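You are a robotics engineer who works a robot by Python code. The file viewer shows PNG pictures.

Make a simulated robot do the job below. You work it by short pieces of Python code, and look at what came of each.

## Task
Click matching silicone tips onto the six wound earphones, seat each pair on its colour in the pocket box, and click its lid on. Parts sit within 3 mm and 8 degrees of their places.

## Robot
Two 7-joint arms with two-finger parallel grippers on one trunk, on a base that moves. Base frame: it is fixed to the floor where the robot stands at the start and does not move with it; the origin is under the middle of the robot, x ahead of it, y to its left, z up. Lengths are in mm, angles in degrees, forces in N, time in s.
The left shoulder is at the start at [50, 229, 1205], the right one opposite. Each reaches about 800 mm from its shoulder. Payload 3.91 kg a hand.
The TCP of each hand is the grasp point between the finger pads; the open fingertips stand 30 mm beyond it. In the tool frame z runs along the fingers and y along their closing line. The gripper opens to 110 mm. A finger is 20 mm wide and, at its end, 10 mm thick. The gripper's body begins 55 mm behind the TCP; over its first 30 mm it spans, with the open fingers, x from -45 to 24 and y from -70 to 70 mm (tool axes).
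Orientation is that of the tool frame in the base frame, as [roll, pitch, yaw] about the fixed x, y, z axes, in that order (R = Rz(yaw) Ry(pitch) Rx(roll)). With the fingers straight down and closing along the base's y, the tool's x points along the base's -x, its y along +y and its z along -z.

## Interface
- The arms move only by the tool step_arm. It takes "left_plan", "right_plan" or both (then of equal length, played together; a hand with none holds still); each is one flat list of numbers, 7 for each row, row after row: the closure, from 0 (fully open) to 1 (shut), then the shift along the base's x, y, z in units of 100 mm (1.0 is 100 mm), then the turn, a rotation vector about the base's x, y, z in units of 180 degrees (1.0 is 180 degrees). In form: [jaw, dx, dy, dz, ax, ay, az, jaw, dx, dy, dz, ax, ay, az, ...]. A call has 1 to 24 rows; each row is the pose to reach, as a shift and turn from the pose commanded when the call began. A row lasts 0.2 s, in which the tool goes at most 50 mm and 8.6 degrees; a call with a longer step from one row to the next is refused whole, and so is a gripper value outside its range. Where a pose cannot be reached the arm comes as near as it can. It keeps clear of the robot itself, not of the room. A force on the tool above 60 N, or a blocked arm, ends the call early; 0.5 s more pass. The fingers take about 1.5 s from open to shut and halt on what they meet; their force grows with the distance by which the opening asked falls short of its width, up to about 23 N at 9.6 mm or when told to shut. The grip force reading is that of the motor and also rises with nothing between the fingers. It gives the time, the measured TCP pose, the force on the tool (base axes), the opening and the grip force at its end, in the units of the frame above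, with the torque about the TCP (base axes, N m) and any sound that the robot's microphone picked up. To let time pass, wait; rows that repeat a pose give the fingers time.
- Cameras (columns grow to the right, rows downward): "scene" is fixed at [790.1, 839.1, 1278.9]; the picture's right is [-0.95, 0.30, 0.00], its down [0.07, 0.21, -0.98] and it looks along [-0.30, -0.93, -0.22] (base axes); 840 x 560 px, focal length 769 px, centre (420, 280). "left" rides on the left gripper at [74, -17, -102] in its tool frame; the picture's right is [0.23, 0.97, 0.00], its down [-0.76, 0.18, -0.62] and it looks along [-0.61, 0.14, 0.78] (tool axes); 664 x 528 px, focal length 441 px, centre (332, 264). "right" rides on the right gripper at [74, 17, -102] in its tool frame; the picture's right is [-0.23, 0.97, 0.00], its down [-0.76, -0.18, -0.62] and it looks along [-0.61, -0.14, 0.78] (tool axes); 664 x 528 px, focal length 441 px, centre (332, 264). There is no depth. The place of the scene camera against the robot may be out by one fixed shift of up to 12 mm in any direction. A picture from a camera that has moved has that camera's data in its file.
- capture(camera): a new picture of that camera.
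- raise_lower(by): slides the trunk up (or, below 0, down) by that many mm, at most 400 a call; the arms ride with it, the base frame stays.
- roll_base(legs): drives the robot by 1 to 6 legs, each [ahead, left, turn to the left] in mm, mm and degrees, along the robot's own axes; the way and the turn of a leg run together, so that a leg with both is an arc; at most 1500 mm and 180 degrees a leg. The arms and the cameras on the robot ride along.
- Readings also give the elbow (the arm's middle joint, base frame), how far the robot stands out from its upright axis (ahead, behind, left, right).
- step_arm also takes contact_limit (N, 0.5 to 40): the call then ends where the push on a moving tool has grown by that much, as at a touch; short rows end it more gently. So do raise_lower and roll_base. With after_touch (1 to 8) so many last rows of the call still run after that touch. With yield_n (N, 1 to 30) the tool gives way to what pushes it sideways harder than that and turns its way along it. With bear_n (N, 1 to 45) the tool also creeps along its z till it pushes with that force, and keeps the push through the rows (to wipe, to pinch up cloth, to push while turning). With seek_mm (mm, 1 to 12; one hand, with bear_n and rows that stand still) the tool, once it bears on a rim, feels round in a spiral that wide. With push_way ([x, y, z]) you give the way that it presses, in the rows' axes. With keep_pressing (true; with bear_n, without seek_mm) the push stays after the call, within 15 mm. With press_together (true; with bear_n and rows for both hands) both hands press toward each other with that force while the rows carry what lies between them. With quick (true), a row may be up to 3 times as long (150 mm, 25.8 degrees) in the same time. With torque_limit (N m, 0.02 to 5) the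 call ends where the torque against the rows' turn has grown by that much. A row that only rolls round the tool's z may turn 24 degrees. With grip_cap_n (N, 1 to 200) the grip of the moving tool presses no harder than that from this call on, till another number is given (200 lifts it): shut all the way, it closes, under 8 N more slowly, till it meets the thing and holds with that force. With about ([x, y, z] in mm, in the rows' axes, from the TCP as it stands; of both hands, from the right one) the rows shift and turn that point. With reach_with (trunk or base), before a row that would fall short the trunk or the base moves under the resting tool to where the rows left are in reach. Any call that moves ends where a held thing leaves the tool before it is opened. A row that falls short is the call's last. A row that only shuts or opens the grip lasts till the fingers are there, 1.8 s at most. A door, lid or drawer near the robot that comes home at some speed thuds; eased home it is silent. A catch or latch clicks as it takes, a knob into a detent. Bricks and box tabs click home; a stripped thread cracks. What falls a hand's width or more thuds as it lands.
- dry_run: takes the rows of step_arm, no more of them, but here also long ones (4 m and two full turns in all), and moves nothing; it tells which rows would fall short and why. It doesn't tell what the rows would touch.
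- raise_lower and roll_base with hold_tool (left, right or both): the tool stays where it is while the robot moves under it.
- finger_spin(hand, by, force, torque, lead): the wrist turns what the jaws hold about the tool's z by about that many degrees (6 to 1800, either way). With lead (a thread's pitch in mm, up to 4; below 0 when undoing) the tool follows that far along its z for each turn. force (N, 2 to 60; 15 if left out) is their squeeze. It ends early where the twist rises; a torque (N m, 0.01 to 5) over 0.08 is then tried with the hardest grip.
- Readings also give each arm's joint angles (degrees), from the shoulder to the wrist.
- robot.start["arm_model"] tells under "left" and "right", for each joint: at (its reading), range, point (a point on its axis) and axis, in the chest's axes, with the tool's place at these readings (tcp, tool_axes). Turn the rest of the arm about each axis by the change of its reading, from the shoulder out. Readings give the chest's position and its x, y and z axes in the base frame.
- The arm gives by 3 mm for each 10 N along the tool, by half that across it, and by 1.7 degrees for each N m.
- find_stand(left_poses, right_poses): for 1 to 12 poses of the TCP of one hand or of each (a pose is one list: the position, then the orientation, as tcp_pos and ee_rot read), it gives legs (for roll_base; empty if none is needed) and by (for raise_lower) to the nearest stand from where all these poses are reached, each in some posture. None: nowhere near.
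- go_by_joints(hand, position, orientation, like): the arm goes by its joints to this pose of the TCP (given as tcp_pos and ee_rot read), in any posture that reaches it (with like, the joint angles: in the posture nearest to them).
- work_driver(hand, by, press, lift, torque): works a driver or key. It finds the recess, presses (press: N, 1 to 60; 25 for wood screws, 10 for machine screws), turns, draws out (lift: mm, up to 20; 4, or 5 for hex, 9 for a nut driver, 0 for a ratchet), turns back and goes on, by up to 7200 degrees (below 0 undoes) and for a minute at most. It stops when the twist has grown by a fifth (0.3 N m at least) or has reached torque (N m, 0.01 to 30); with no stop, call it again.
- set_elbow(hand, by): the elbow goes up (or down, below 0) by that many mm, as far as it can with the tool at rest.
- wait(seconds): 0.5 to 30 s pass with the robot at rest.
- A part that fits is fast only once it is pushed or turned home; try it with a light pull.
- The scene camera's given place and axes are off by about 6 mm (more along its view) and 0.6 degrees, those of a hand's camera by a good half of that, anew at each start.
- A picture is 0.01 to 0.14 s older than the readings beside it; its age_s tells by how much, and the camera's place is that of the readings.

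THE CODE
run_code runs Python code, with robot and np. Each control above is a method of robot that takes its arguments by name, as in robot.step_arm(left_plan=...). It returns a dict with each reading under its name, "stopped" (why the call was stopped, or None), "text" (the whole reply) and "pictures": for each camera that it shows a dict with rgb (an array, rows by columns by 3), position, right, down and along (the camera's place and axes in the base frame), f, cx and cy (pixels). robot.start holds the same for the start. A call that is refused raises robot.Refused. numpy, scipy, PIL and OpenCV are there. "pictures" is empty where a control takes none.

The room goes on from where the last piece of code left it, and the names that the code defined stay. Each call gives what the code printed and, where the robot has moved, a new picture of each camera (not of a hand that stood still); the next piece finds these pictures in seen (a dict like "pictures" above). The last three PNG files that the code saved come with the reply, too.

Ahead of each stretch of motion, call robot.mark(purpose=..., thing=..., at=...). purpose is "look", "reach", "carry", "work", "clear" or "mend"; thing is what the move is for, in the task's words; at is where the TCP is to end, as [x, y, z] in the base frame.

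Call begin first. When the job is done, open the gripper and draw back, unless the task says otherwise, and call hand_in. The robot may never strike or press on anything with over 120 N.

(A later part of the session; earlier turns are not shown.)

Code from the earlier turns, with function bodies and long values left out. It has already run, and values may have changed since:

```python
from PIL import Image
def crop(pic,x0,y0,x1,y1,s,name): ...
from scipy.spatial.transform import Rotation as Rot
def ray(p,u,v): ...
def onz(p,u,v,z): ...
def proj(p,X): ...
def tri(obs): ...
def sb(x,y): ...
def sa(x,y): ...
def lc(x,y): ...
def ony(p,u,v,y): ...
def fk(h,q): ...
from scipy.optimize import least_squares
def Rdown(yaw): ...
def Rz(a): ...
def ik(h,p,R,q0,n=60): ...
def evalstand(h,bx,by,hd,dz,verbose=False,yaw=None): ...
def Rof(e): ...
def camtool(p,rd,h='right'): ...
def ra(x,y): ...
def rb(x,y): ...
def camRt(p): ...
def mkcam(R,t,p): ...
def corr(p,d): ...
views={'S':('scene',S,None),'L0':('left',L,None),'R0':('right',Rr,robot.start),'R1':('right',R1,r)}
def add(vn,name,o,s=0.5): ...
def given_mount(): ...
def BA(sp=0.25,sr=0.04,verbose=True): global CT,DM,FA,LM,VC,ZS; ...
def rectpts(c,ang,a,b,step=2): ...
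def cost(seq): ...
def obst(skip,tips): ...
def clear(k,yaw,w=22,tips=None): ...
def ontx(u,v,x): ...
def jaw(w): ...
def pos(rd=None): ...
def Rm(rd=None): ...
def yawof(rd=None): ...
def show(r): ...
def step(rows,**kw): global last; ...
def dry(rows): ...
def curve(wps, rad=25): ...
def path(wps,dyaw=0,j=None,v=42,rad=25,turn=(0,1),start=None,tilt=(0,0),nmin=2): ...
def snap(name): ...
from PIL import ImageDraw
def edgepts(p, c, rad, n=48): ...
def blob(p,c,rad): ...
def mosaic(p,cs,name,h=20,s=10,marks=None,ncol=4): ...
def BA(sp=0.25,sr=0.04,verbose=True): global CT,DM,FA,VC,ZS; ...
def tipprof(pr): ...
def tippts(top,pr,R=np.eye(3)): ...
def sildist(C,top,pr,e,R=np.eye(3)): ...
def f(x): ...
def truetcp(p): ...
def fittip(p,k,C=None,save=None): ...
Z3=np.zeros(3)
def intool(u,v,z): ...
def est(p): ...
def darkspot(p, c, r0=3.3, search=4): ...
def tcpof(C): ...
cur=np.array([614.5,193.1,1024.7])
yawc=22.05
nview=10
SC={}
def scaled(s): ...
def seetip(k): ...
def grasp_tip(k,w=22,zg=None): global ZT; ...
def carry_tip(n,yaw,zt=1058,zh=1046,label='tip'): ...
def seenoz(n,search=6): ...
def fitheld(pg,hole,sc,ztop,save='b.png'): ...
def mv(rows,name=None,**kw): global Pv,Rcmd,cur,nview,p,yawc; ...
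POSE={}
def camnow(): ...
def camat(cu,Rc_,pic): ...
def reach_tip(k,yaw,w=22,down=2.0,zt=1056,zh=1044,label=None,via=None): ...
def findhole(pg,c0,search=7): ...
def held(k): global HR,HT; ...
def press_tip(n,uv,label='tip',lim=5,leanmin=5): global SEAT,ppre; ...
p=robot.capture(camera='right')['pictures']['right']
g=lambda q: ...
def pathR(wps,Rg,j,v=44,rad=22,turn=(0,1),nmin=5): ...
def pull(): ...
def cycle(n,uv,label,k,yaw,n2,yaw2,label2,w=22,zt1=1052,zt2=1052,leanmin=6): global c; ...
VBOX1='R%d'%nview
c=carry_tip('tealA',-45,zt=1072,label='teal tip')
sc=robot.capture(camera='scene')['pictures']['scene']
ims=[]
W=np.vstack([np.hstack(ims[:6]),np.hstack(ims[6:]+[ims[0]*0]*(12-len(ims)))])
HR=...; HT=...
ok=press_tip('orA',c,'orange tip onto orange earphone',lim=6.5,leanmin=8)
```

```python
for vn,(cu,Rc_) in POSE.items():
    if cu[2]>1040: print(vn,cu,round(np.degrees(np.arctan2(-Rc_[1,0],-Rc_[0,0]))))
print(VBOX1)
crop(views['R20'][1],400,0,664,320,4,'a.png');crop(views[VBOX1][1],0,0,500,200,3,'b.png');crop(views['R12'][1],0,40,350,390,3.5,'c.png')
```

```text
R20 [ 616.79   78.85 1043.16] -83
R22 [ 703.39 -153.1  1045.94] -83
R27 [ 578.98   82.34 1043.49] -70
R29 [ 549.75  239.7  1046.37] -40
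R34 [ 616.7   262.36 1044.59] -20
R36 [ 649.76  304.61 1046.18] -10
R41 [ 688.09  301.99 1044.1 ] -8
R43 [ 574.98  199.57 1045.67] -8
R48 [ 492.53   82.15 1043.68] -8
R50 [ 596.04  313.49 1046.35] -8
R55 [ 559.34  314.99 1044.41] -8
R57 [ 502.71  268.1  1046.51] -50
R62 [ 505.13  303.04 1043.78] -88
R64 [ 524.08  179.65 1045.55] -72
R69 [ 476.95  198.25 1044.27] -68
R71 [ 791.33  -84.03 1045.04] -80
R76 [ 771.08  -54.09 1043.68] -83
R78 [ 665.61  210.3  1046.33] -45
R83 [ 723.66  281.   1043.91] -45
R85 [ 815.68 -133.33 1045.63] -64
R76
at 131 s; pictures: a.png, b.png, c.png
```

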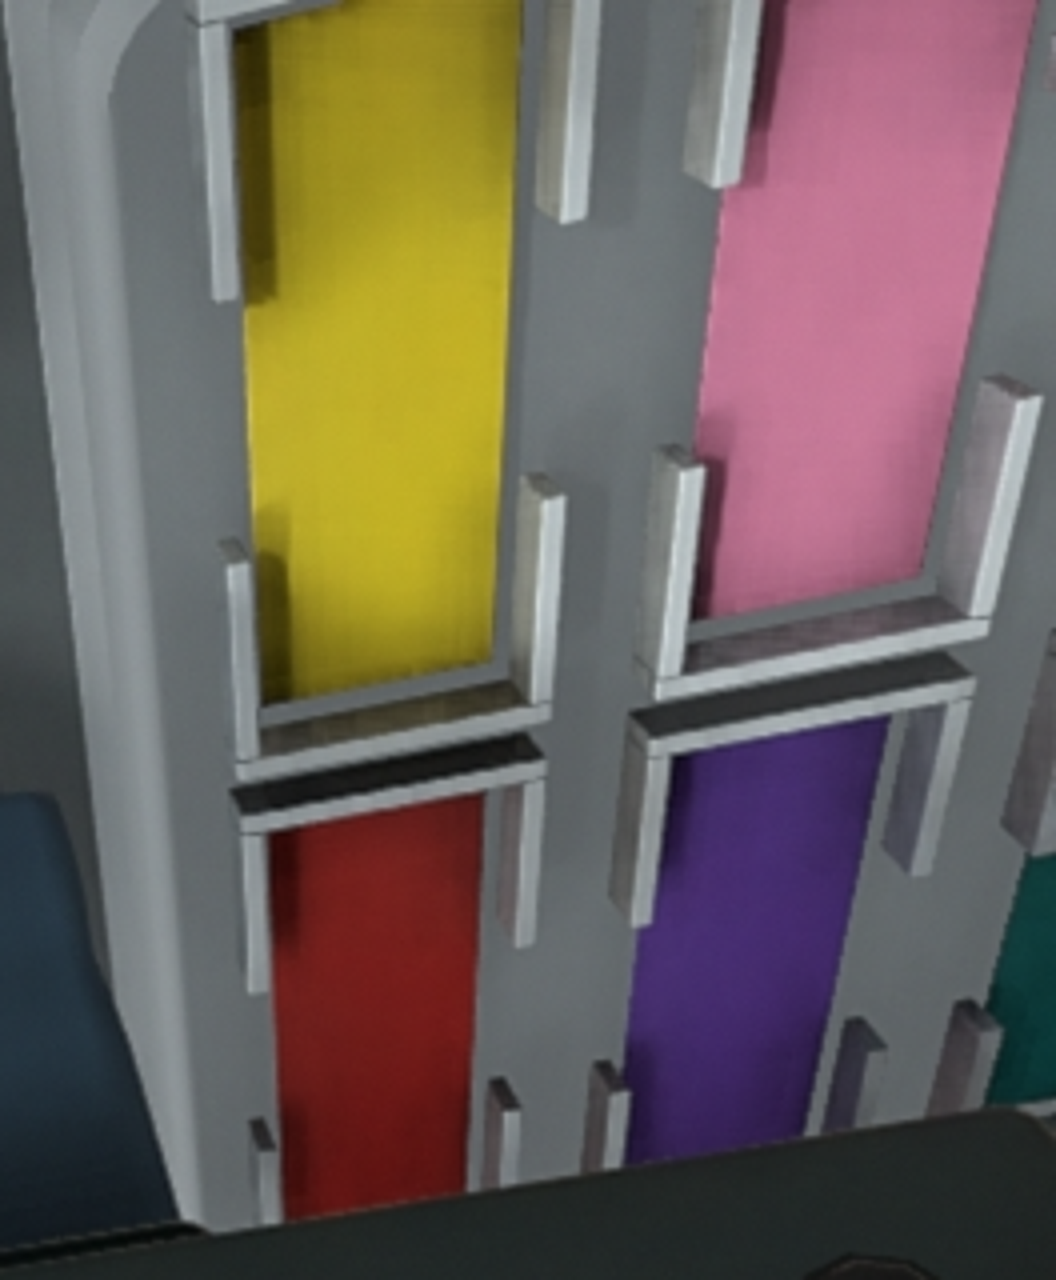

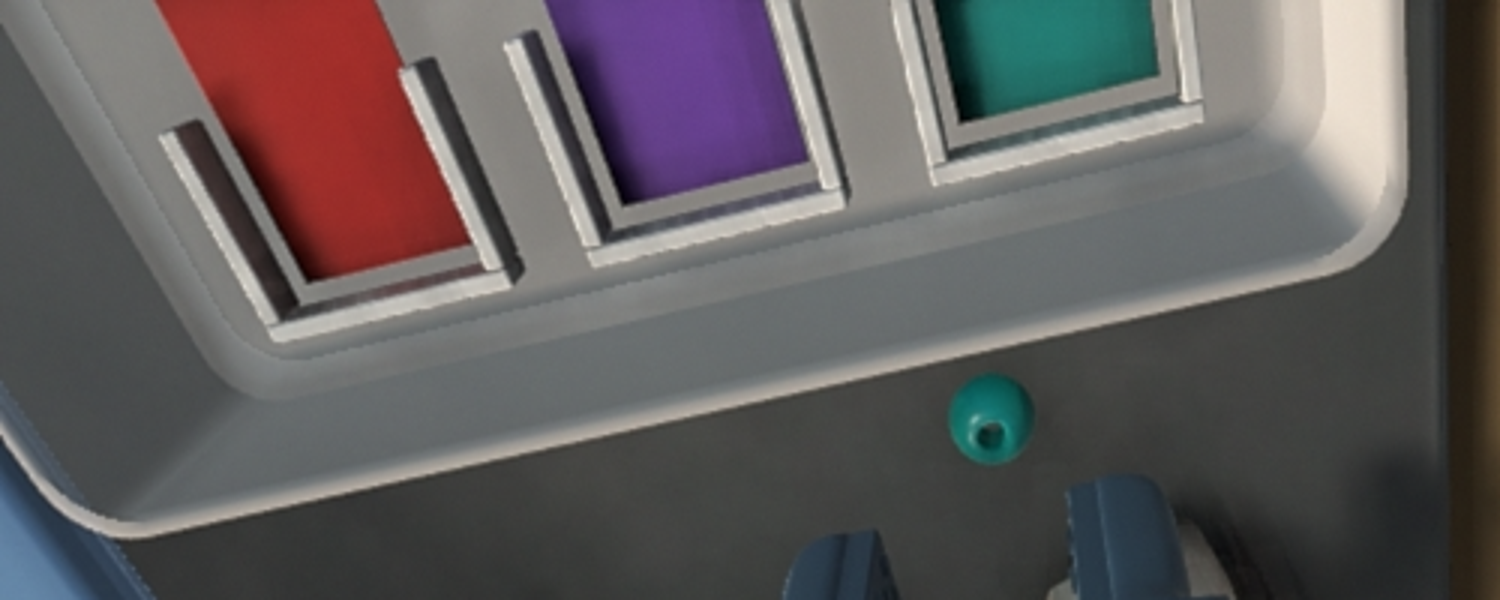

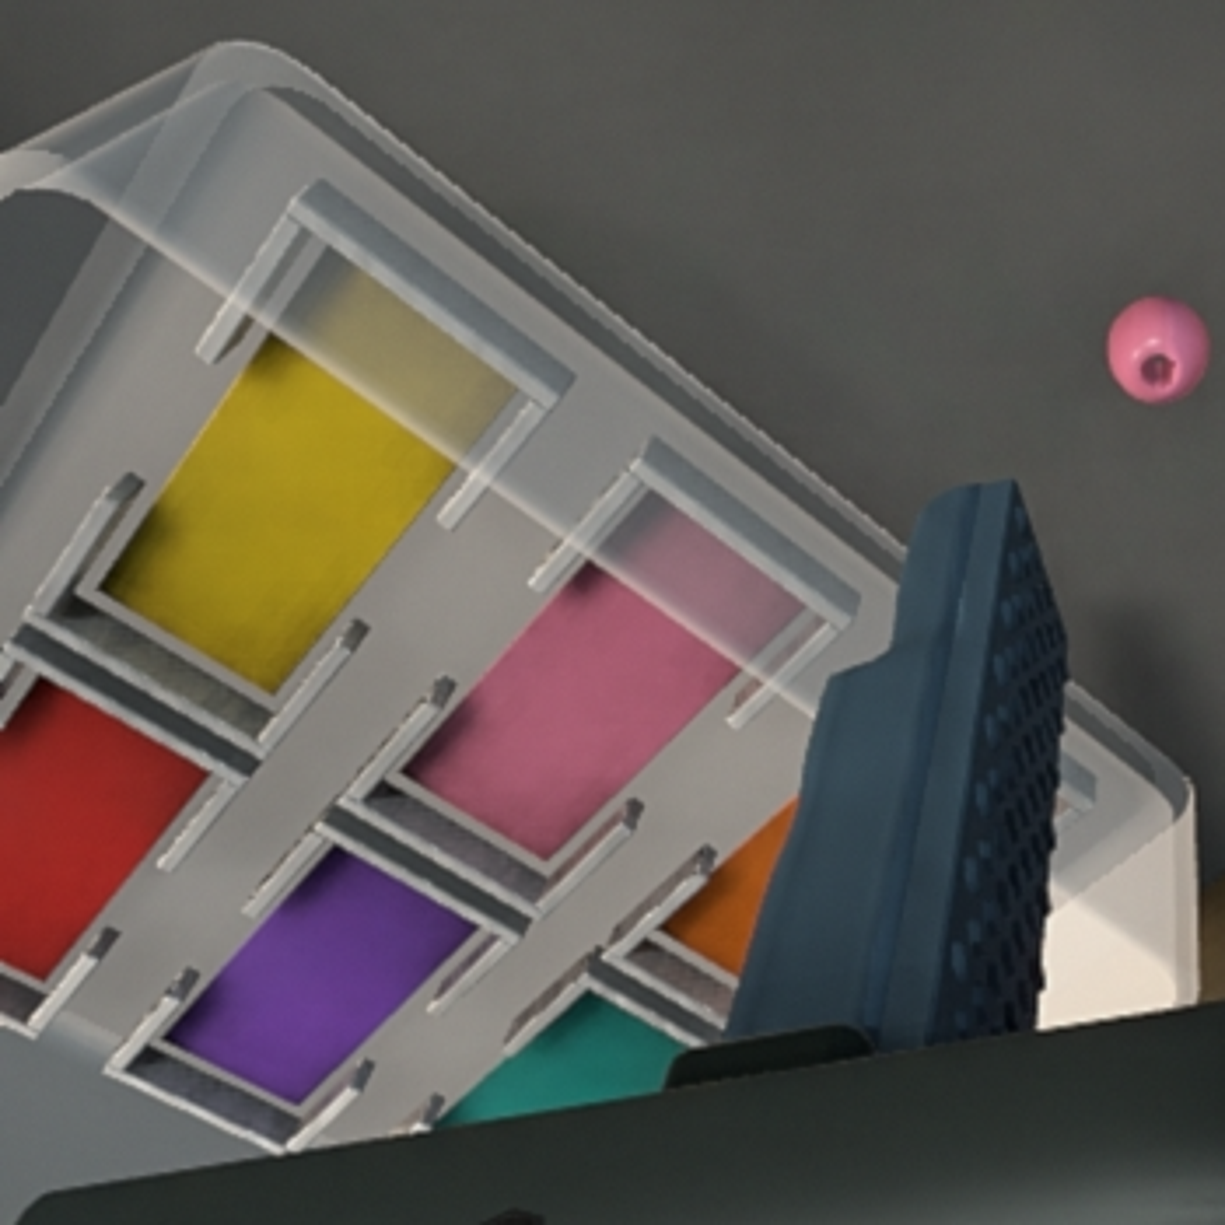

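```python
POSE['R12']=(np.array([737.95,189.42,1044.22]),Rdown(-25))
def vcam(vn,d=np.zeros(6)):
    cu,Rc_=POSE[vn];Rmeas=Rot.from_matrix([Rof(views[vn][2]['right_ee_rot']),truetcp(views[vn][1])[1]]).mean().as_matrix()
    return camat(cu+d[:3],Rot.from_rotvec(d[3:],degrees=True).as_matrix()@Rmeas,views[vn][1])
bo=[]
def ab(vn,x0,y0,s,items):
    for kind,i,j,sx,sy,x,y in items: bo.append((vn,kind,i,j,sx,sy,x0+x/s,y0+y/s))
ab('R20',400,0,4,[('w',-1,1,-1,-1,237,780),('w',-1,1,1,-1,550,718),('w',-1,-1,-1,1,240,817),('w',-1,-1,1,1,545,757),('w',0,1,-1,-1,656,699),('w',0,1,1,-1,988,633),('w',0,-1,-1,1,648,740),('w',0,-1,1,1,974,678),('p',-1,1,1,-1,493,662),('p',0,1,1,-1,920,569),('g',-1,1,1,1,587,220),('g',-1,1,1,-1,567,492),('g',-1,-1,1,1,535,945),('i',-1,1,1,-1,529,705),('i',0,1,1,-1,968,620),('i',0,1,-1,-1,683,677)])
ab('R76',0,0,3,[('w',-1,-1,-1,-1,272,343),('w',-1,-1,1,-1,512,286),('w',0,-1,-1,-1,594,267),('w',0,-1,1,-1,844,207),('w',1,-1,-1,-1,935,185),('w',1,-1,1,-1,1203,121),('p',-1,-1,-1,-1,308,284),('p',-1,-1,1,-1,470,243),('p',0,-1,-1,-1,624,206),('p',0,-1,1,-1,808,161),('p',1,-1,-1,-1,961,124),('p',1,-1,1,-1,1159,74),('g',0,-1,-1,-1,503,44),('g',-1,-1,-1,-1,159,137),('i',1,-1,1,-1,1182,103),('i',0,-1,1,-1,822,193),('i',0,-1,-1,-1,602,246)])
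ab('R12',0,40,3.5,[('p',-1,1,-1,-1,100,589),('p',-1,1,1,-1,273,695),('p',-1,1,1,1,514,387),('p',0,1,-1,-1,402,772),('p',0,1,1,-1,544,862),('p',0,1,1,1,803,606),('p',0,-1,-1,-1,165,1042),('p',0,-1,1,-1,300,1103),('w',-1,1,1,1,556,398),('w',0,1,-1,1,635,458),('w',0,1,1,1,848,620),('w',0,-1,-1,-1,104,1072),('w',0,-1,1,-1,287,1153)])
def boxpt(x,kind,i,j,sx,sy):
    bx,by,th,px,py,a,b,zw,pa,pb,zf,g,t=x[:13]
    l={'w':(a,b,zw),'p':(pa,pb,zf),'g':(a,g,zw),'i':(a-t,b-t,zw)}[kind]
    return Rz(th)@[i*px+sx*l[0],j*py/2+sy*l[1],l[2]]+[bx,by,0]
bv=['R20','R76','R12']
def f(x):
    C={v:vcam(v,x[13+6*n:19+6*n]) for n,v in enumerate(bv)}
    return np.r_[np.concatenate([(proj(C[o[0]],boxpt(x,*o[1:6]))-o[6:8])/.5 for o in bo]),(x[13:].reshape(-1,6)/[.5,.5,.5,.08,.08,.08]).ravel()]
s=least_squares(f,np.r_[734,55,6.8,45,83,16,40,976,12,36,968,15,2,np.zeros(18)],loss='soft_l1',f_scale=2);BX=s.x[:13]
print(dict(zip('bx by th px py a b zw pa pb zf g t'.split(),np.round(BX,2).tolist())),np.sqrt((s.fun**2).mean())*.5);print(s.x[13:].reshape(-1,6))
def inbox(X): return Rz(-BX[2])@(np.array(X)-[BX[0],BX[1],0])
C76=vcam('R76',s.x[19:25]);C20=vcam('R20',s.x[13:19]);C12=vcam('R12',s.x[25:31])
for z in (1006,1008,1010,1012): print(z,inbox(onz(C76,330,118.5,z)),inbox(onz(C76,469,30,z)),inbox(onz(C20,410,80,z)),inbox(onz(C12,100,40+335/3.5,z)))
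for uv in ((400/3.5,40+150/3.5),(800/3.5,40+462/3.5)): print('bottom',inbox(onz(C12,*uv,966.5)))
crop(views['R64'][1],280,50,664,200,4,'a.png');crop(views['R78'][1],150,55,380,195,6,'b.png');crop(views['R85'][1],220,0,400,190,6,'c.png')
```

```text
{'bx': 731.85, 'by': 56.01, 'th': 6.76, 'px': 44.0, 'py': 81.68, 'a': 16.5, 'b': 38.24, 'zw': 976.52, 'pa': 12.01, 'pb': 33.15, 'zf': 970.76, 'g': 12.87, 't': 2.28} 0.5956184779071217
[[-0.03 -0.45 -0.09 -0.02 -0.02  0.01]
 [ 0.44  0.38 -0.45  0.02 -0.02 -0.03]
 [-0.4   0.05  0.57 -0.01  0.04 -0.06]]
1006 [  31.91  -90.17 1006.  ] [  76.88  -73.68 1006.  ] [ -79.54   65.46 1006.  ] [ -45.96   89.07 1006.  ]
1008 [  32.06  -89.45 1008.  ] [  76.41  -73.18 1008.  ] [ -79.75   66.1  1008.  ] [ -45.77   90.42 1008.  ]
1010 [  32.22  -88.73 1010.  ] [  75.93  -72.69 1010.  ] [ -79.96   66.74 1010.  ] [ -45.58   91.77 1010.  ]
1012 [  32.37  -88.   1012.  ] [  75.45  -72.2  1012.  ] [ -80.17   67.38 1012.  ] [ -45.39   93.13 1012.  ]
bottom [-56.17  86.94 966.5 ]
bottom [ -0.29  87.84 966.5 ]
at 131 s; pictures: a.png, b.png, c.png
```

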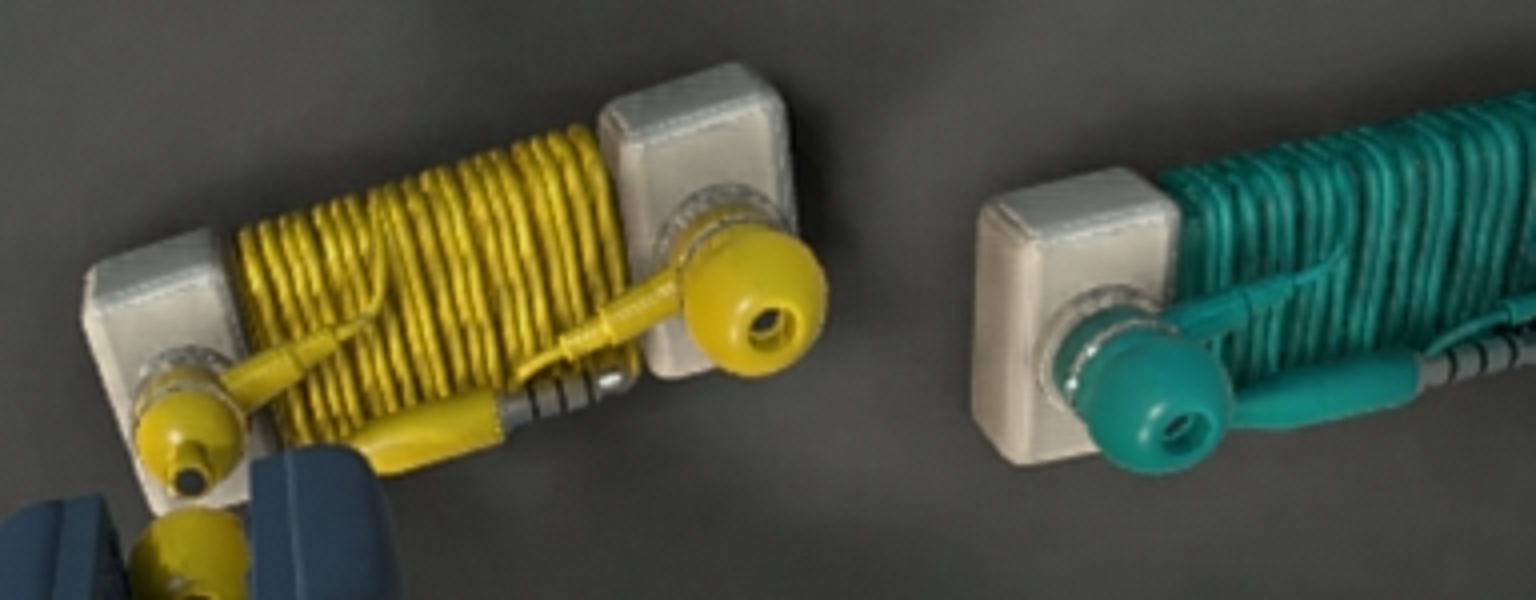

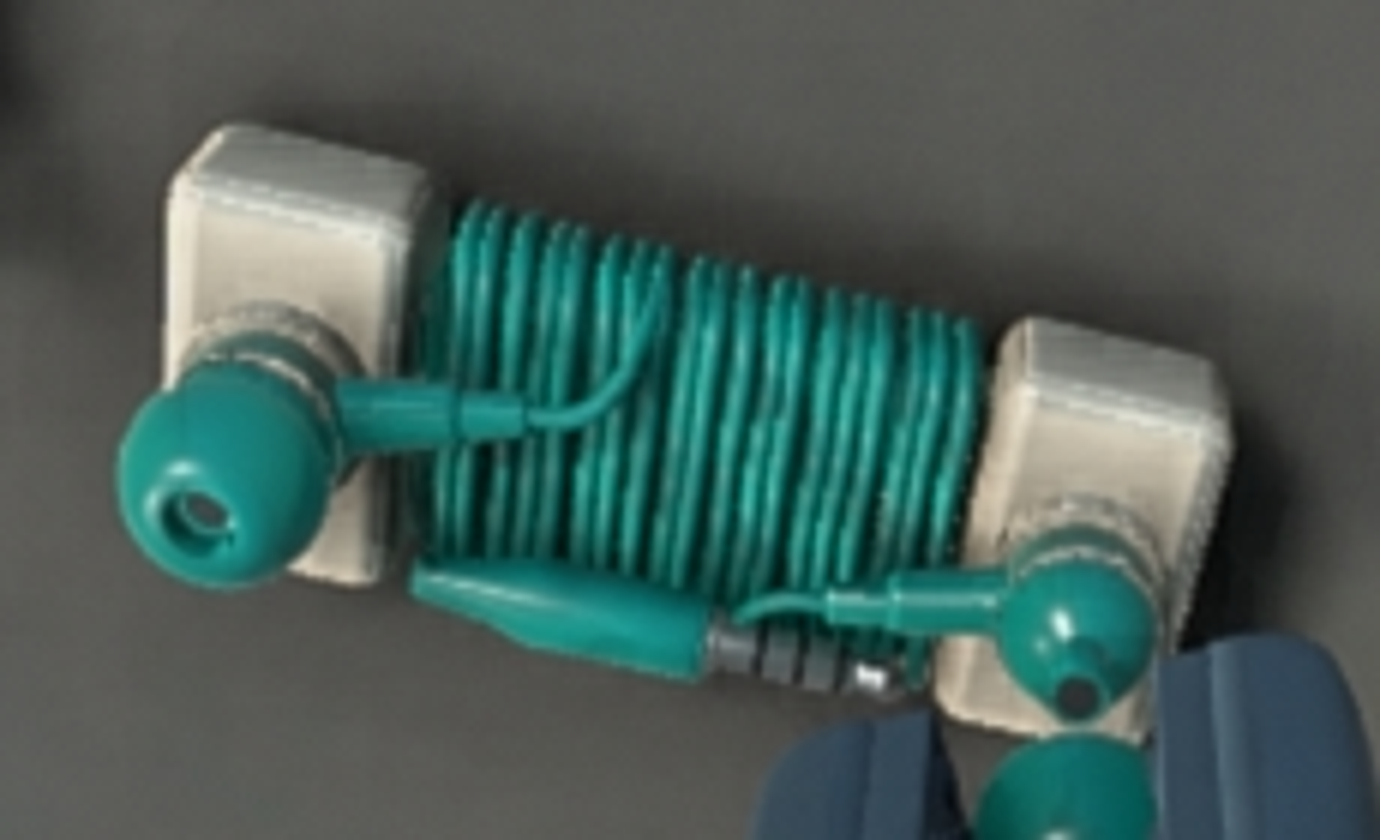

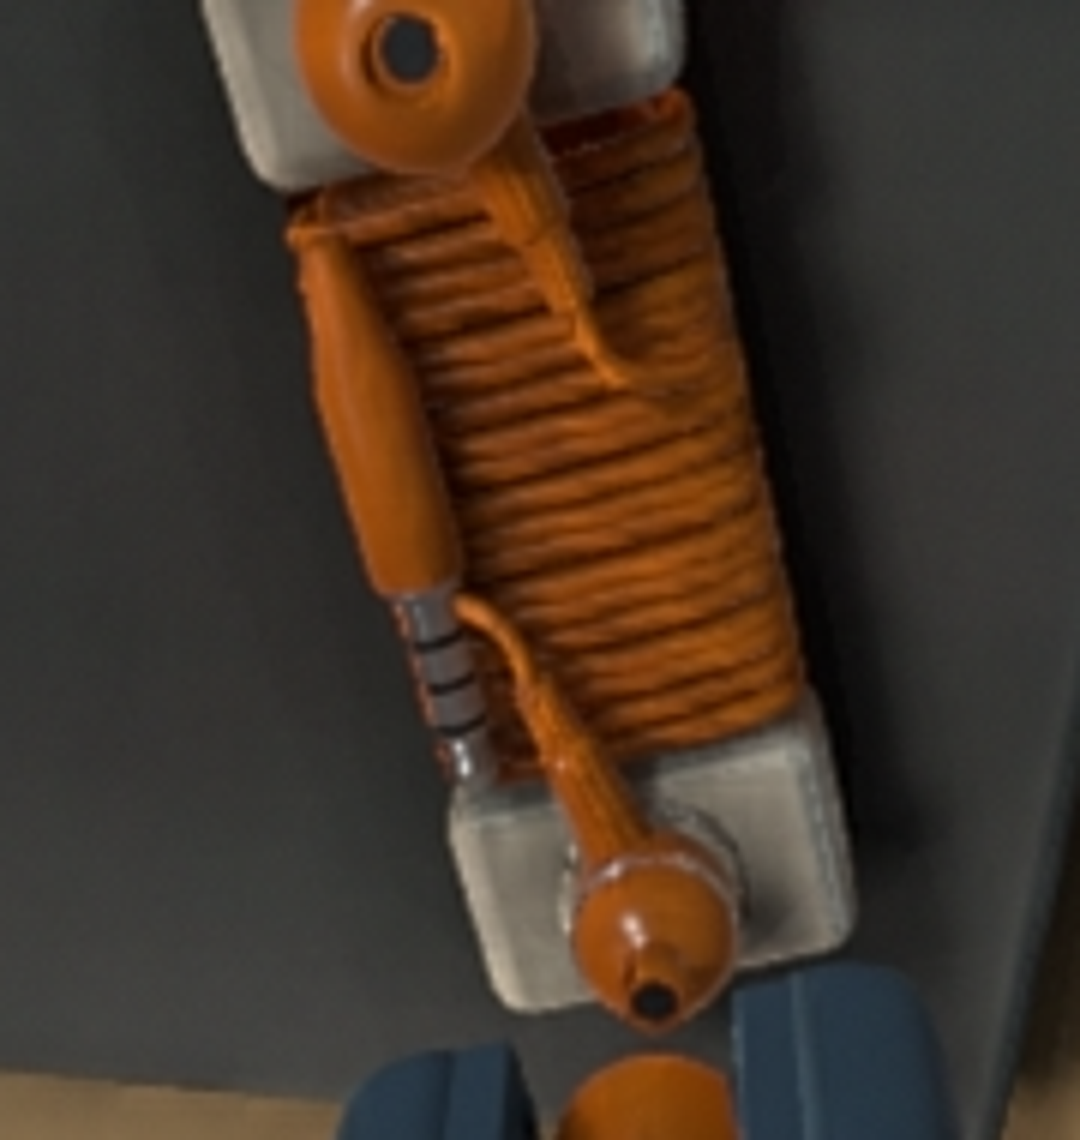

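```python
C=vcam('R78');A=onz(C,329.47,171.15,ZS['n']);B=onz(C,150+198/6,55+518/6,ZS['n']+2.7);print(A,B,np.linalg.norm((A-B)[:2]))
ang=np.degrees(np.arctan2(*(A-B)[1::-1]));M=(A+B)/2;print(ang)
for (x,y),z in (((165,300),980.5),((1229,440),980.5),((300,137),966.8),((1120,336),966.8),((340,585),981),((1040,729),981),((300,205),981.5),((1120,400),981.5),((700,258),970),((560,225),970)):
    print((x,y),(Rz(-ang)@(onz(C,150+x/6,55+y/6,z)-M))[:2])
C=vcam('R85');A2=onz(C,328.96,166.87,ZS['n']);B2=onz(C,220+408/6,48/6,ZS['n']);an2=np.degrees(np.arctan2(*(A2-B2)[1::-1]));M2=(A2+B2)/2;print(an2,M2,np.linalg.norm(A2-B2))
for (x,y),z in (((465,900),980.5),((845,850),978),((760,470),976),((225,90),980.5),((685,30),978),((580,1005),981)):
    print((x,y),(Rz(-an2)@(onz(C,220+x/6,y/6,z)-M2))[:2])
j=jaw(22);d0=np.array([0,0,-2.5])
robot.mark(purpose='clear',thing='orange earphone',at=[float(x) for x in cur+d0])
mv([(1,d0,Z3),(j,d0,Z3)])
N=LM['n_tealA']
robot.mark(purpose='work',thing='press the teal tip fully home',at=[float(N[0]),float(N[1]),1022.])
rows=pathR([[cur[0],cur[1],1062],[N[0],N[1],1062],[N[0],N[1],1050]],Rdown(ang),j,turn=(0.1,1));tx=dry(rows);print(len(rows),tx)
if 'every row' in tx:
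    mv(rows);crop(p,280,120,380,220,9,'a.png');print(proj(camnow(),N+[0,0,3.6]))
```

```text
[665.75 209.15 996.63] [614.12 192.41 999.33] 54.2673810250146
17.964872808745255
(165, 300) [-34.28   5.  ]
(1229, 440) [34.3  12.59]
(300, 137) [-29.39  12.52]
(1120, 336) [26.89 12.84]
(340, 585) [-21.98 -11.73]
(1040, 729) [ 26.96 -10.74]
(300, 205) [-26.03  13.46]
(1120, 400) [26.55 13.83]
(700, 258) [-2.12 12.21]
(560, 225) [-11.52  12.1 ]
-63.81125131574142 [ 803.12 -108.19  996.63] 54.066863658304854
(465, 900) [ 24.57 -12.64]
(845, 850) [28.03 13.12]
(760, 470) [ 2.98 12.53]
(225, 90) [-25.31 -12.54]
(685, 30) [-21.94  13.37]
(580, 1005) [33.66 -6.88]
t 131.9 pos [816.1, -131.3, 1021.9] rot [179.9, 0.1, 116.3] F [0.0, 0.4, 0.1] T [0.0, 0.01, 0.0] w 22.0 g 0.0 q [87.5, 56.1, -83.5, 57.4, -93.6, 92.9, -93.0] stopped None
  > right joints allow a turn about the tool's z of: [260.0, -80.0]
  cur [ 815.39 -132.27 1022.75] innov [ 0.27  0.96 -0.94] yaw -64.0 roterr [-0.05 -0.13  0.3 ]
14 every row is in reach
t 135.2 pos [666.2, 209.5, 1048.8] rot [-180.0, 0.0, -162.1] F [0.1, 0.3, 0.3] T [0.02, 0.0, -0.01] w 22.0 g 0.1 q [89.5, 25.8, -83.0, 79.8, -91.6, 96.6, -122.0] stopped None
  > right joints allow a turn about the tool's z of: [290.0, -50.0]
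  cur [ 666.5   209.8  1049.01] innov [ 0.71  0.75 -1.24] yaw 18.0 roterr [-0.   -0.   -0.06]
[328.8  168.15]
at 135 s; pictures: scene, right, a.png
```

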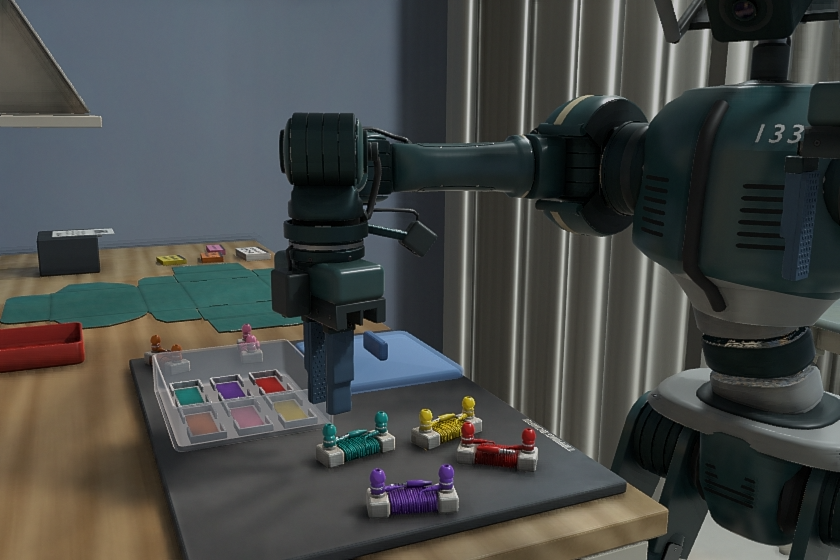

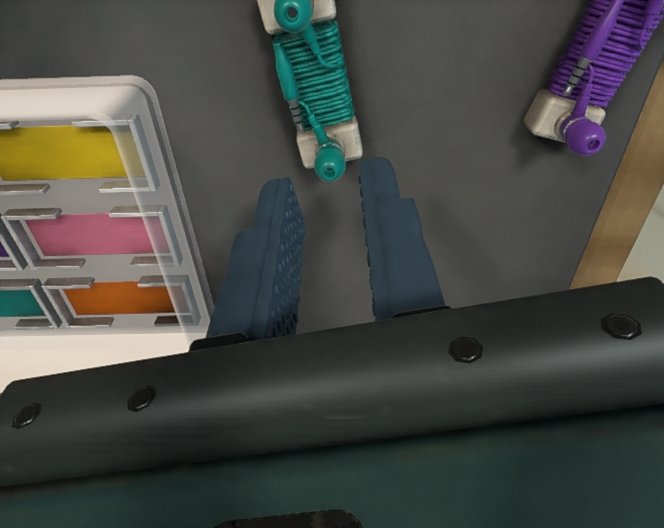

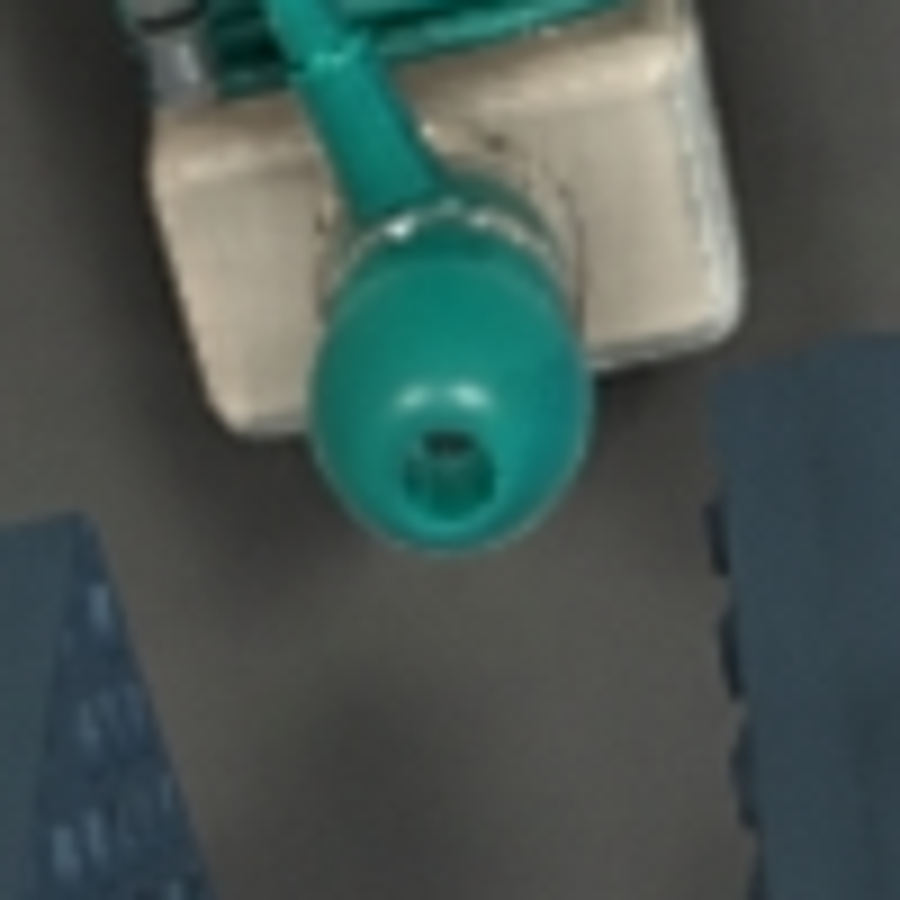

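```python
C=camnow()
for z in (999.3,1000.3,1001.3,1002.3): 
    A=onz(C,330.1,172.2,z);B=onz(C,293.8,12.3,999.5);print(z,A,B,np.linalg.norm((A-B)[:2]))
A=onz(C,330.1,172.2,1001.3);d=np.r_[A[:2],1024.0]-cur;print(d)
mv([(jaw(20),d*[1,1,.5],Z3),(jaw(20),d*[1,1,.9],Z3),(jaw(20),d,Z3),(1,d,Z3)],grip_cap_n=14);p0=p
mv([(1,np.array([0,0,-z]),Z3) for z in np.arange(1.2,8.5,1.0)],contact_limit=9)
a=np.hstack([p0['rgb'][130:250,280:380],p['rgb'][130:250,280:380]]);Image.fromarray(a).resize((1400,840),Image.BICUBIC).save('c.png')
```

```text
999.3 [668.04 209.88 999.3 ] [615.17 194.32 999.5 ] 55.11201980515503
1000.3 [ 667.54  209.84 1000.3 ] [615.17 194.32 999.5 ] 54.614549740594434
1001.3 [ 667.03  209.8  1001.3 ] [615.17 194.32 999.5 ] 54.11728309681446
1002.3 [ 666.52  209.76 1002.3 ] [615.17 194.32 999.5 ] 53.620225533304875
[  0.53  -0.01 -25.01]
t 136.9 pos [667.1, 208.9, 1024.5] rot [-180.0, 0.0, -162.1] F [-0.2, -0.2, -0.4] T [-0.05, 0.0, 0.0] w 11.4 g 13.6 q [87.2, 26.0, -84.2, 80.0, -93.3, 94.1, -122.1] stopped None
  > right joints allow a turn about the tool's z of: [290.0, -50.0]
  cur [ 667.17  209.23 1024.26] innov [ 0.3  -1.18  0.55] yaw 18.0 roterr [-0.   -0.   -0.06]
t 139.1 pos [666.8, 210.5, 1022.4] rot [180.0, 0.3, -162.1] F [-0.2, -0.2, 0.8] T [-0.02, -0.02, 0.0] w 11.4 g 13.3 q [87.1, 26.0, -84.3, 80.2, -93.6, 93.8, -121.9] stopped stopped in row 8 (right hand): the force on the tool changed by as much as was asked; the commanded pose now lies on the row's line, as far along as the tool got
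  > right joints allow a turn about the tool's z of: [290.0, -50.0]
  > stopped in row 8 (right hand): the force on the tool changed by as much as was asked; the commanded pose now lies on the row's line, as far along as the tool got
  cur [ 667.07  209.71 1022.46] innov [-0.22  1.07  6.41] yaw 18.0 roterr [ 0.09 -0.29 -0.06]
at 139 s; pictures: scene, right, c.png
```

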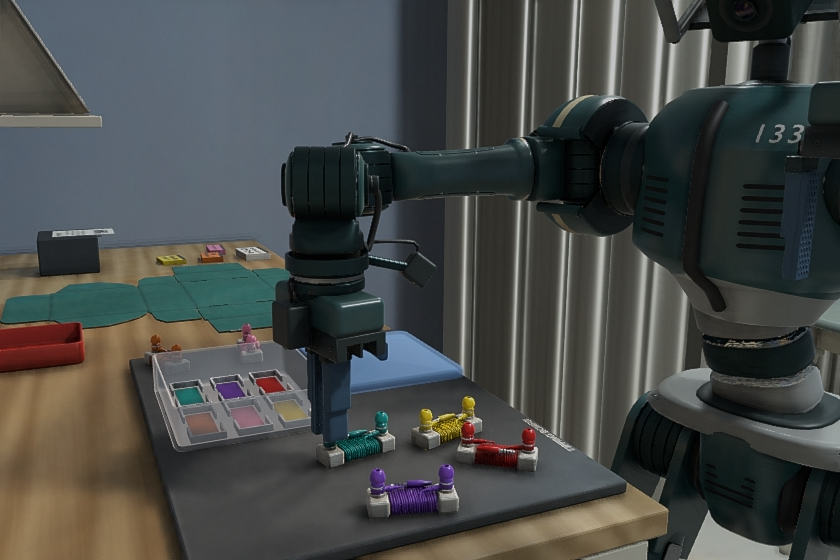

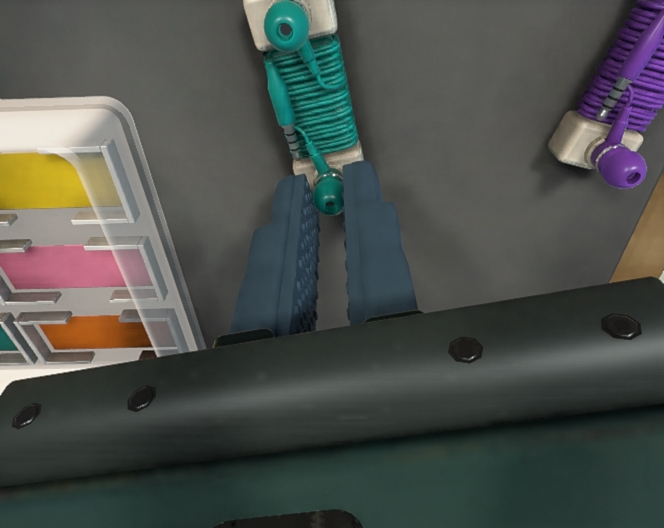

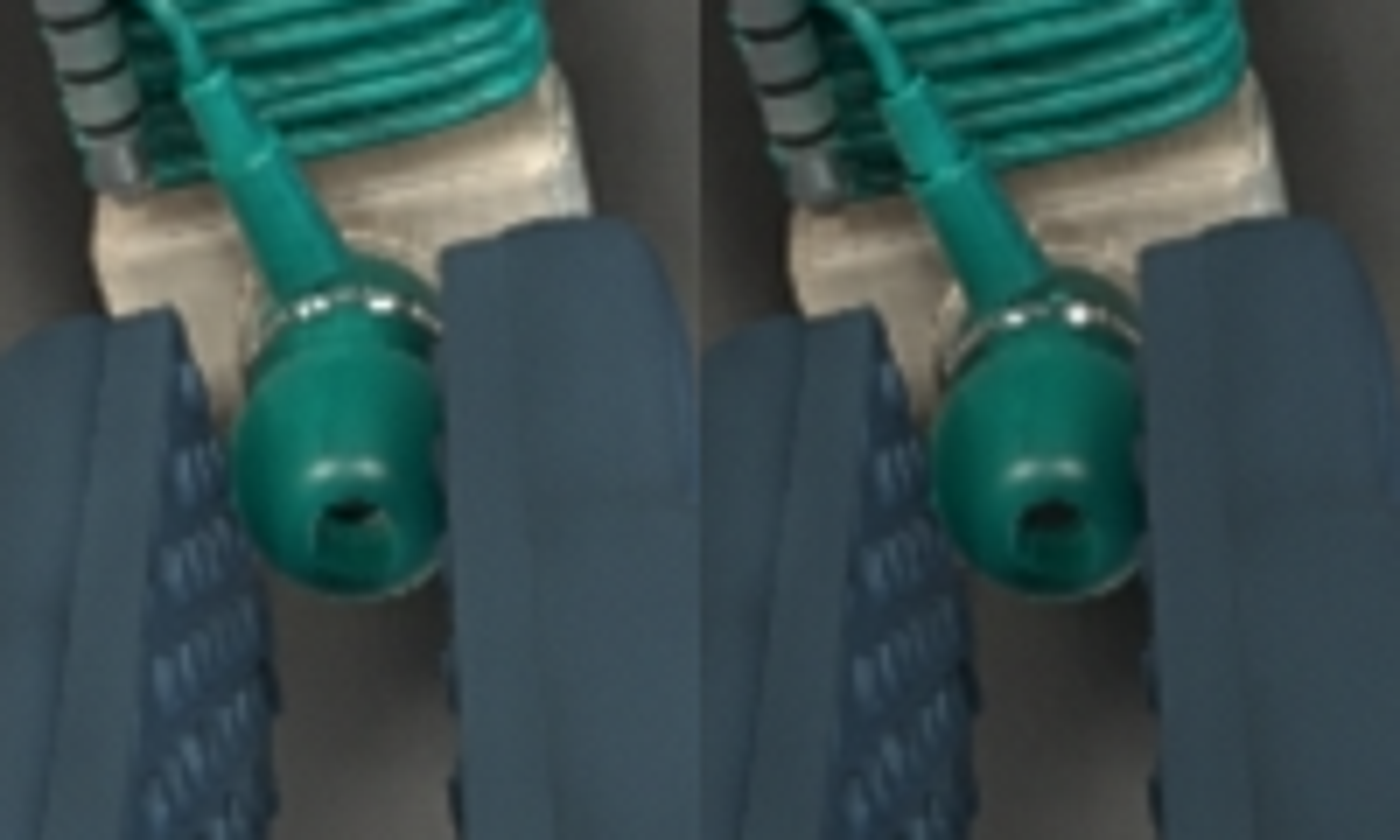

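```python
C=camnow();crop(p,255,0,320,65,10,'b.png')
A=onz(C,330.4,207.2,999.8);B=onz(C,286.3,30.3,999.5);print(A,B,np.linalg.norm((A-B)[:2]),np.degrees(np.arctan2(*(A-B)[1::-1])))
ZW=1001.0
M=(A+B)/2;an=np.degrees(np.arctan2(*(A-B)[1::-1]))
if abs(np.linalg.norm((A-B)[:2])-54)<1.5:
    robot.mark(purpose='reach',thing='teal earphone pair',at=[float(M[0]),float(M[1]),ZW])
    d=np.r_[M[:2],ZW]-cur;rv=np.array([0,0,an-yawc]);j=jaw(36)
    mv([(j,Z3,Z3),(j,d*[.4,.4,.1],rv*.5),(j,d*[.85,.85,.5],rv),(j,d*[1,1,.9],rv),(j,d,rv),(1,d,rv)],grip_cap_n=14)
    crop(p,230,40,430,320,4,'a.png')
```

```text
[667.72 209.85 999.8 ] [615.67 194.03 999.5 ] 54.40407279208308 16.91248696476491
t 141.6 pos [640.6, 201.6, 1001.0] rot [179.7, 0.0, -163.0] F [-0.6, 0.7, -0.7] T [0.0, 0.0, -0.02] w 24.5 g 13.0 q [84.5, 28.9, -85.0, 87.8, -94.7, 91.9, -116.3] stopped None
  > right joints allow a turn about the tool's z of: [290.0, -50.0]
  cur [ 641.37  201.77 1000.81] innov [-0.88 -0.45 -0.35] yaw 16.9 roterr [0.29 0.09 0.09]
at 142 s; pictures: scene, right, b.png, a.png
```

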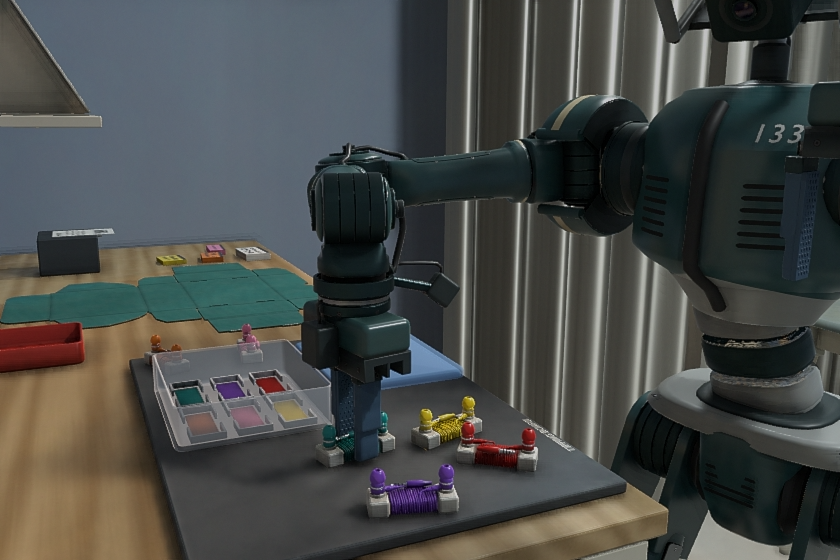

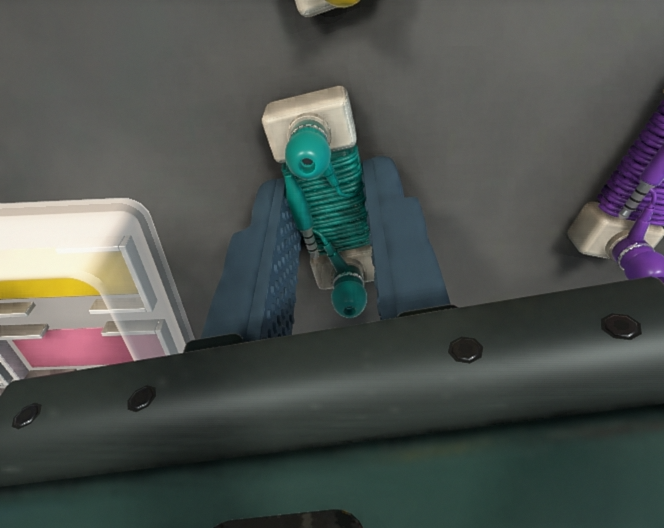

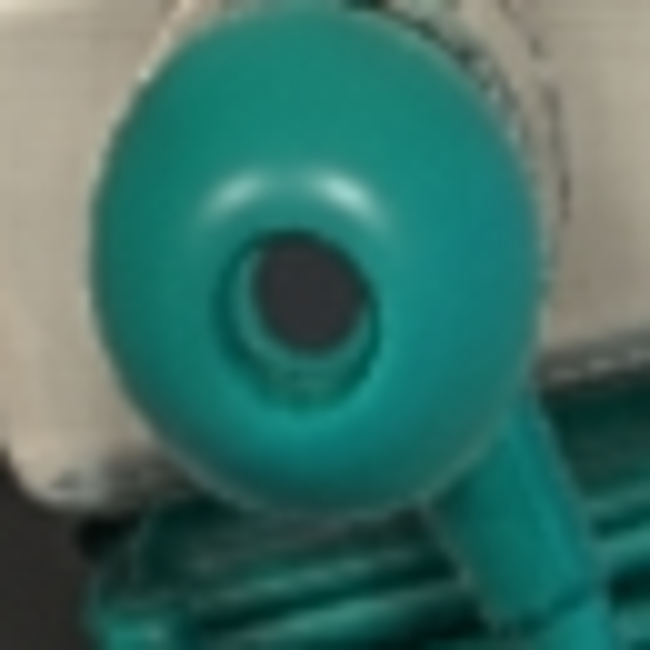

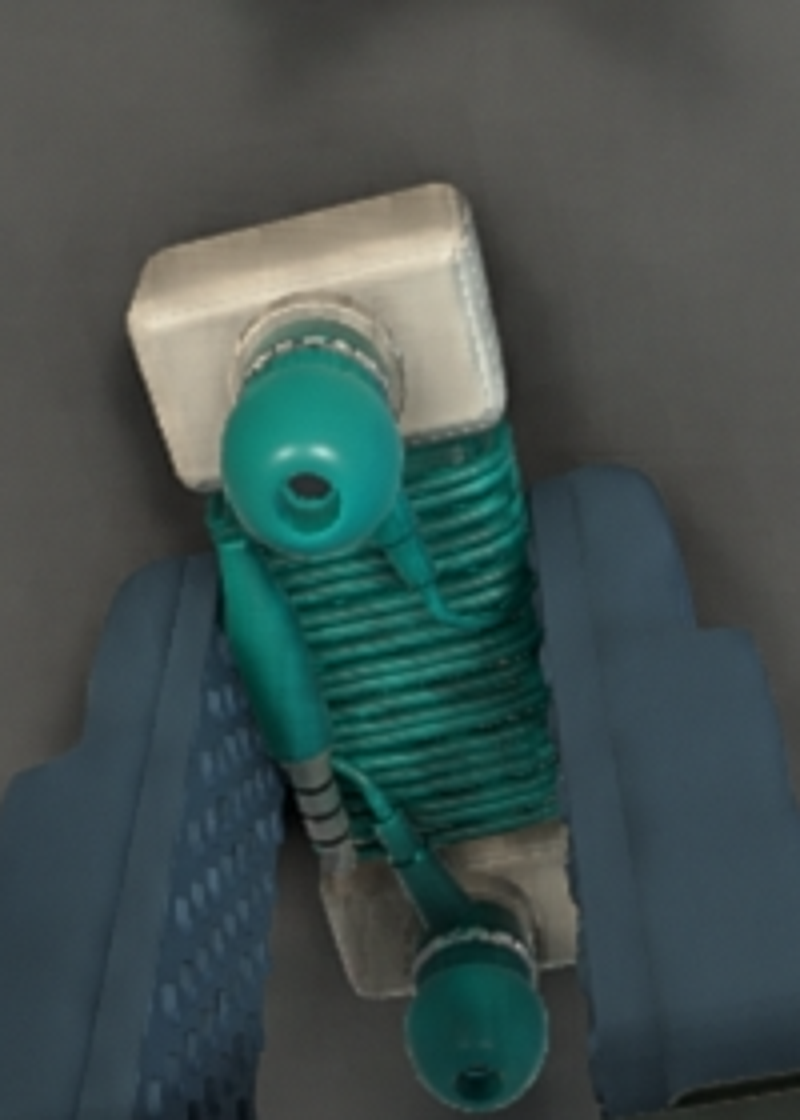

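```python
def inhand(b,a,z):
    B=intool(*b,z);A=intool(*a,z);m=(A+B)/2;an=np.degrees(np.arctan2(*(B-A)[1::-1]))
    print('  in hand: mid',m[:2],'angle',round(an,2),'span',round(np.linalg.norm(A-B),2));return m,an
WM,WA=inhand((307.3,165.8),(349.3,311.2),cur[2]-999.6);WZ=cur[2]-966.2
PK=dict(yel=(-1,1),pink=(0,1),orange=(1,1),red=(-1,-1),pur=(0,-1),teal=(1,-1))
def pocket(k,bx=None):
    bx=BX if bx is None else bx;i,j=PK[k];return Rz(bx[2])@[i*bx[3],j*bx[4]/2,0]+[bx[0],bx[1],0]
def carry_w(k,label,zt=1068,zh=1016,pre=None):
    Rg=Rdown(BX[2]-90+WA);G=pocket(k)-Rg@np.r_[WM[:2],0]
    robot.mark(purpose='carry',thing=label,at=[float(G[0]),float(G[1]),1004.])
    rows=pathR([[cur[0],cur[1],zt],[G[0],G[1],zt],[G[0],G[1],zh]],Rg,1,turn=pre or (0.12,0.85),rad=18,v=40)
    tx=dry(rows);print(len(rows),tx)
    if 'every row' not in tx: raise Exception('reach')
    mv(rows)
def boxedges(bx):
    _,_,th,px,py,a,b,zw,pa,pb,zf,g,t=bx[:13];E=[]
    for k,(i,j) in PK.items():
        c=np.array([i*px,j*py/2,zw])
        for sy in (-1,1):
            for aa,bb in ((a,b),(a-t,b-t)):
                E.append((c+[-aa,sy*bb,0],c+[aa,sy*bb,0]))
                for sx in (-1,1): E.append((c+[sx*aa,sy*g,0],c+[sx*aa,sy*bb,0]))
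    R=Rz(th);return [(R@u+[bx[0],bx[1],0],R@v+[bx[0],bx[1],0]) for u,v in E]
def overlay(pic,C,segs,box,s,name,col='red'):
    im=Image.fromarray(pic['rgb']).crop(box).resize((int((box[2]-box[0])*s),int((box[3]-box[1])*s)),Image.BICUBIC);d=ImageDraw.Draw(im)
    for u,v in segs:
        if min((u-C['position'])@C['along'],(v-C['position'])@C['along'])<20: continue
        d.line([tuple((proj(C,q)-box[:2])*s) for q in (u,v)],fill=col,width=1)
    im.save(name)
carry_w('teal','teal earphone pair')
overlay(p,camnow(),boxedges(BX),(60,0,560,330),3,'a.png')
```

```text
in hand: mid [-1.62 -0.09] angle 0.1 span 54.48
20 every row is in reach
t 146.0 pos [779.7, 21.8, 1015.7] rot [180.0, -0.3, 96.9] F [0.5, 0.0, 0.2] T [0.01, 0.0, 0.01] w 24.5 g 13.0 q [85.1, 45.4, -81.4, 69.4, -94.9, 93.4, -51.1] stopped None
  > right joints allow a turn about the tool's z of: [220.0, -120.0]
  cur [ 779.41   21.8  1015.83] innov [-1.28 -0.68 -0.25] yaw -83.1 roterr [0.3  0.04 0.05]
at 146 s; pictures: scene, right, a.png
```

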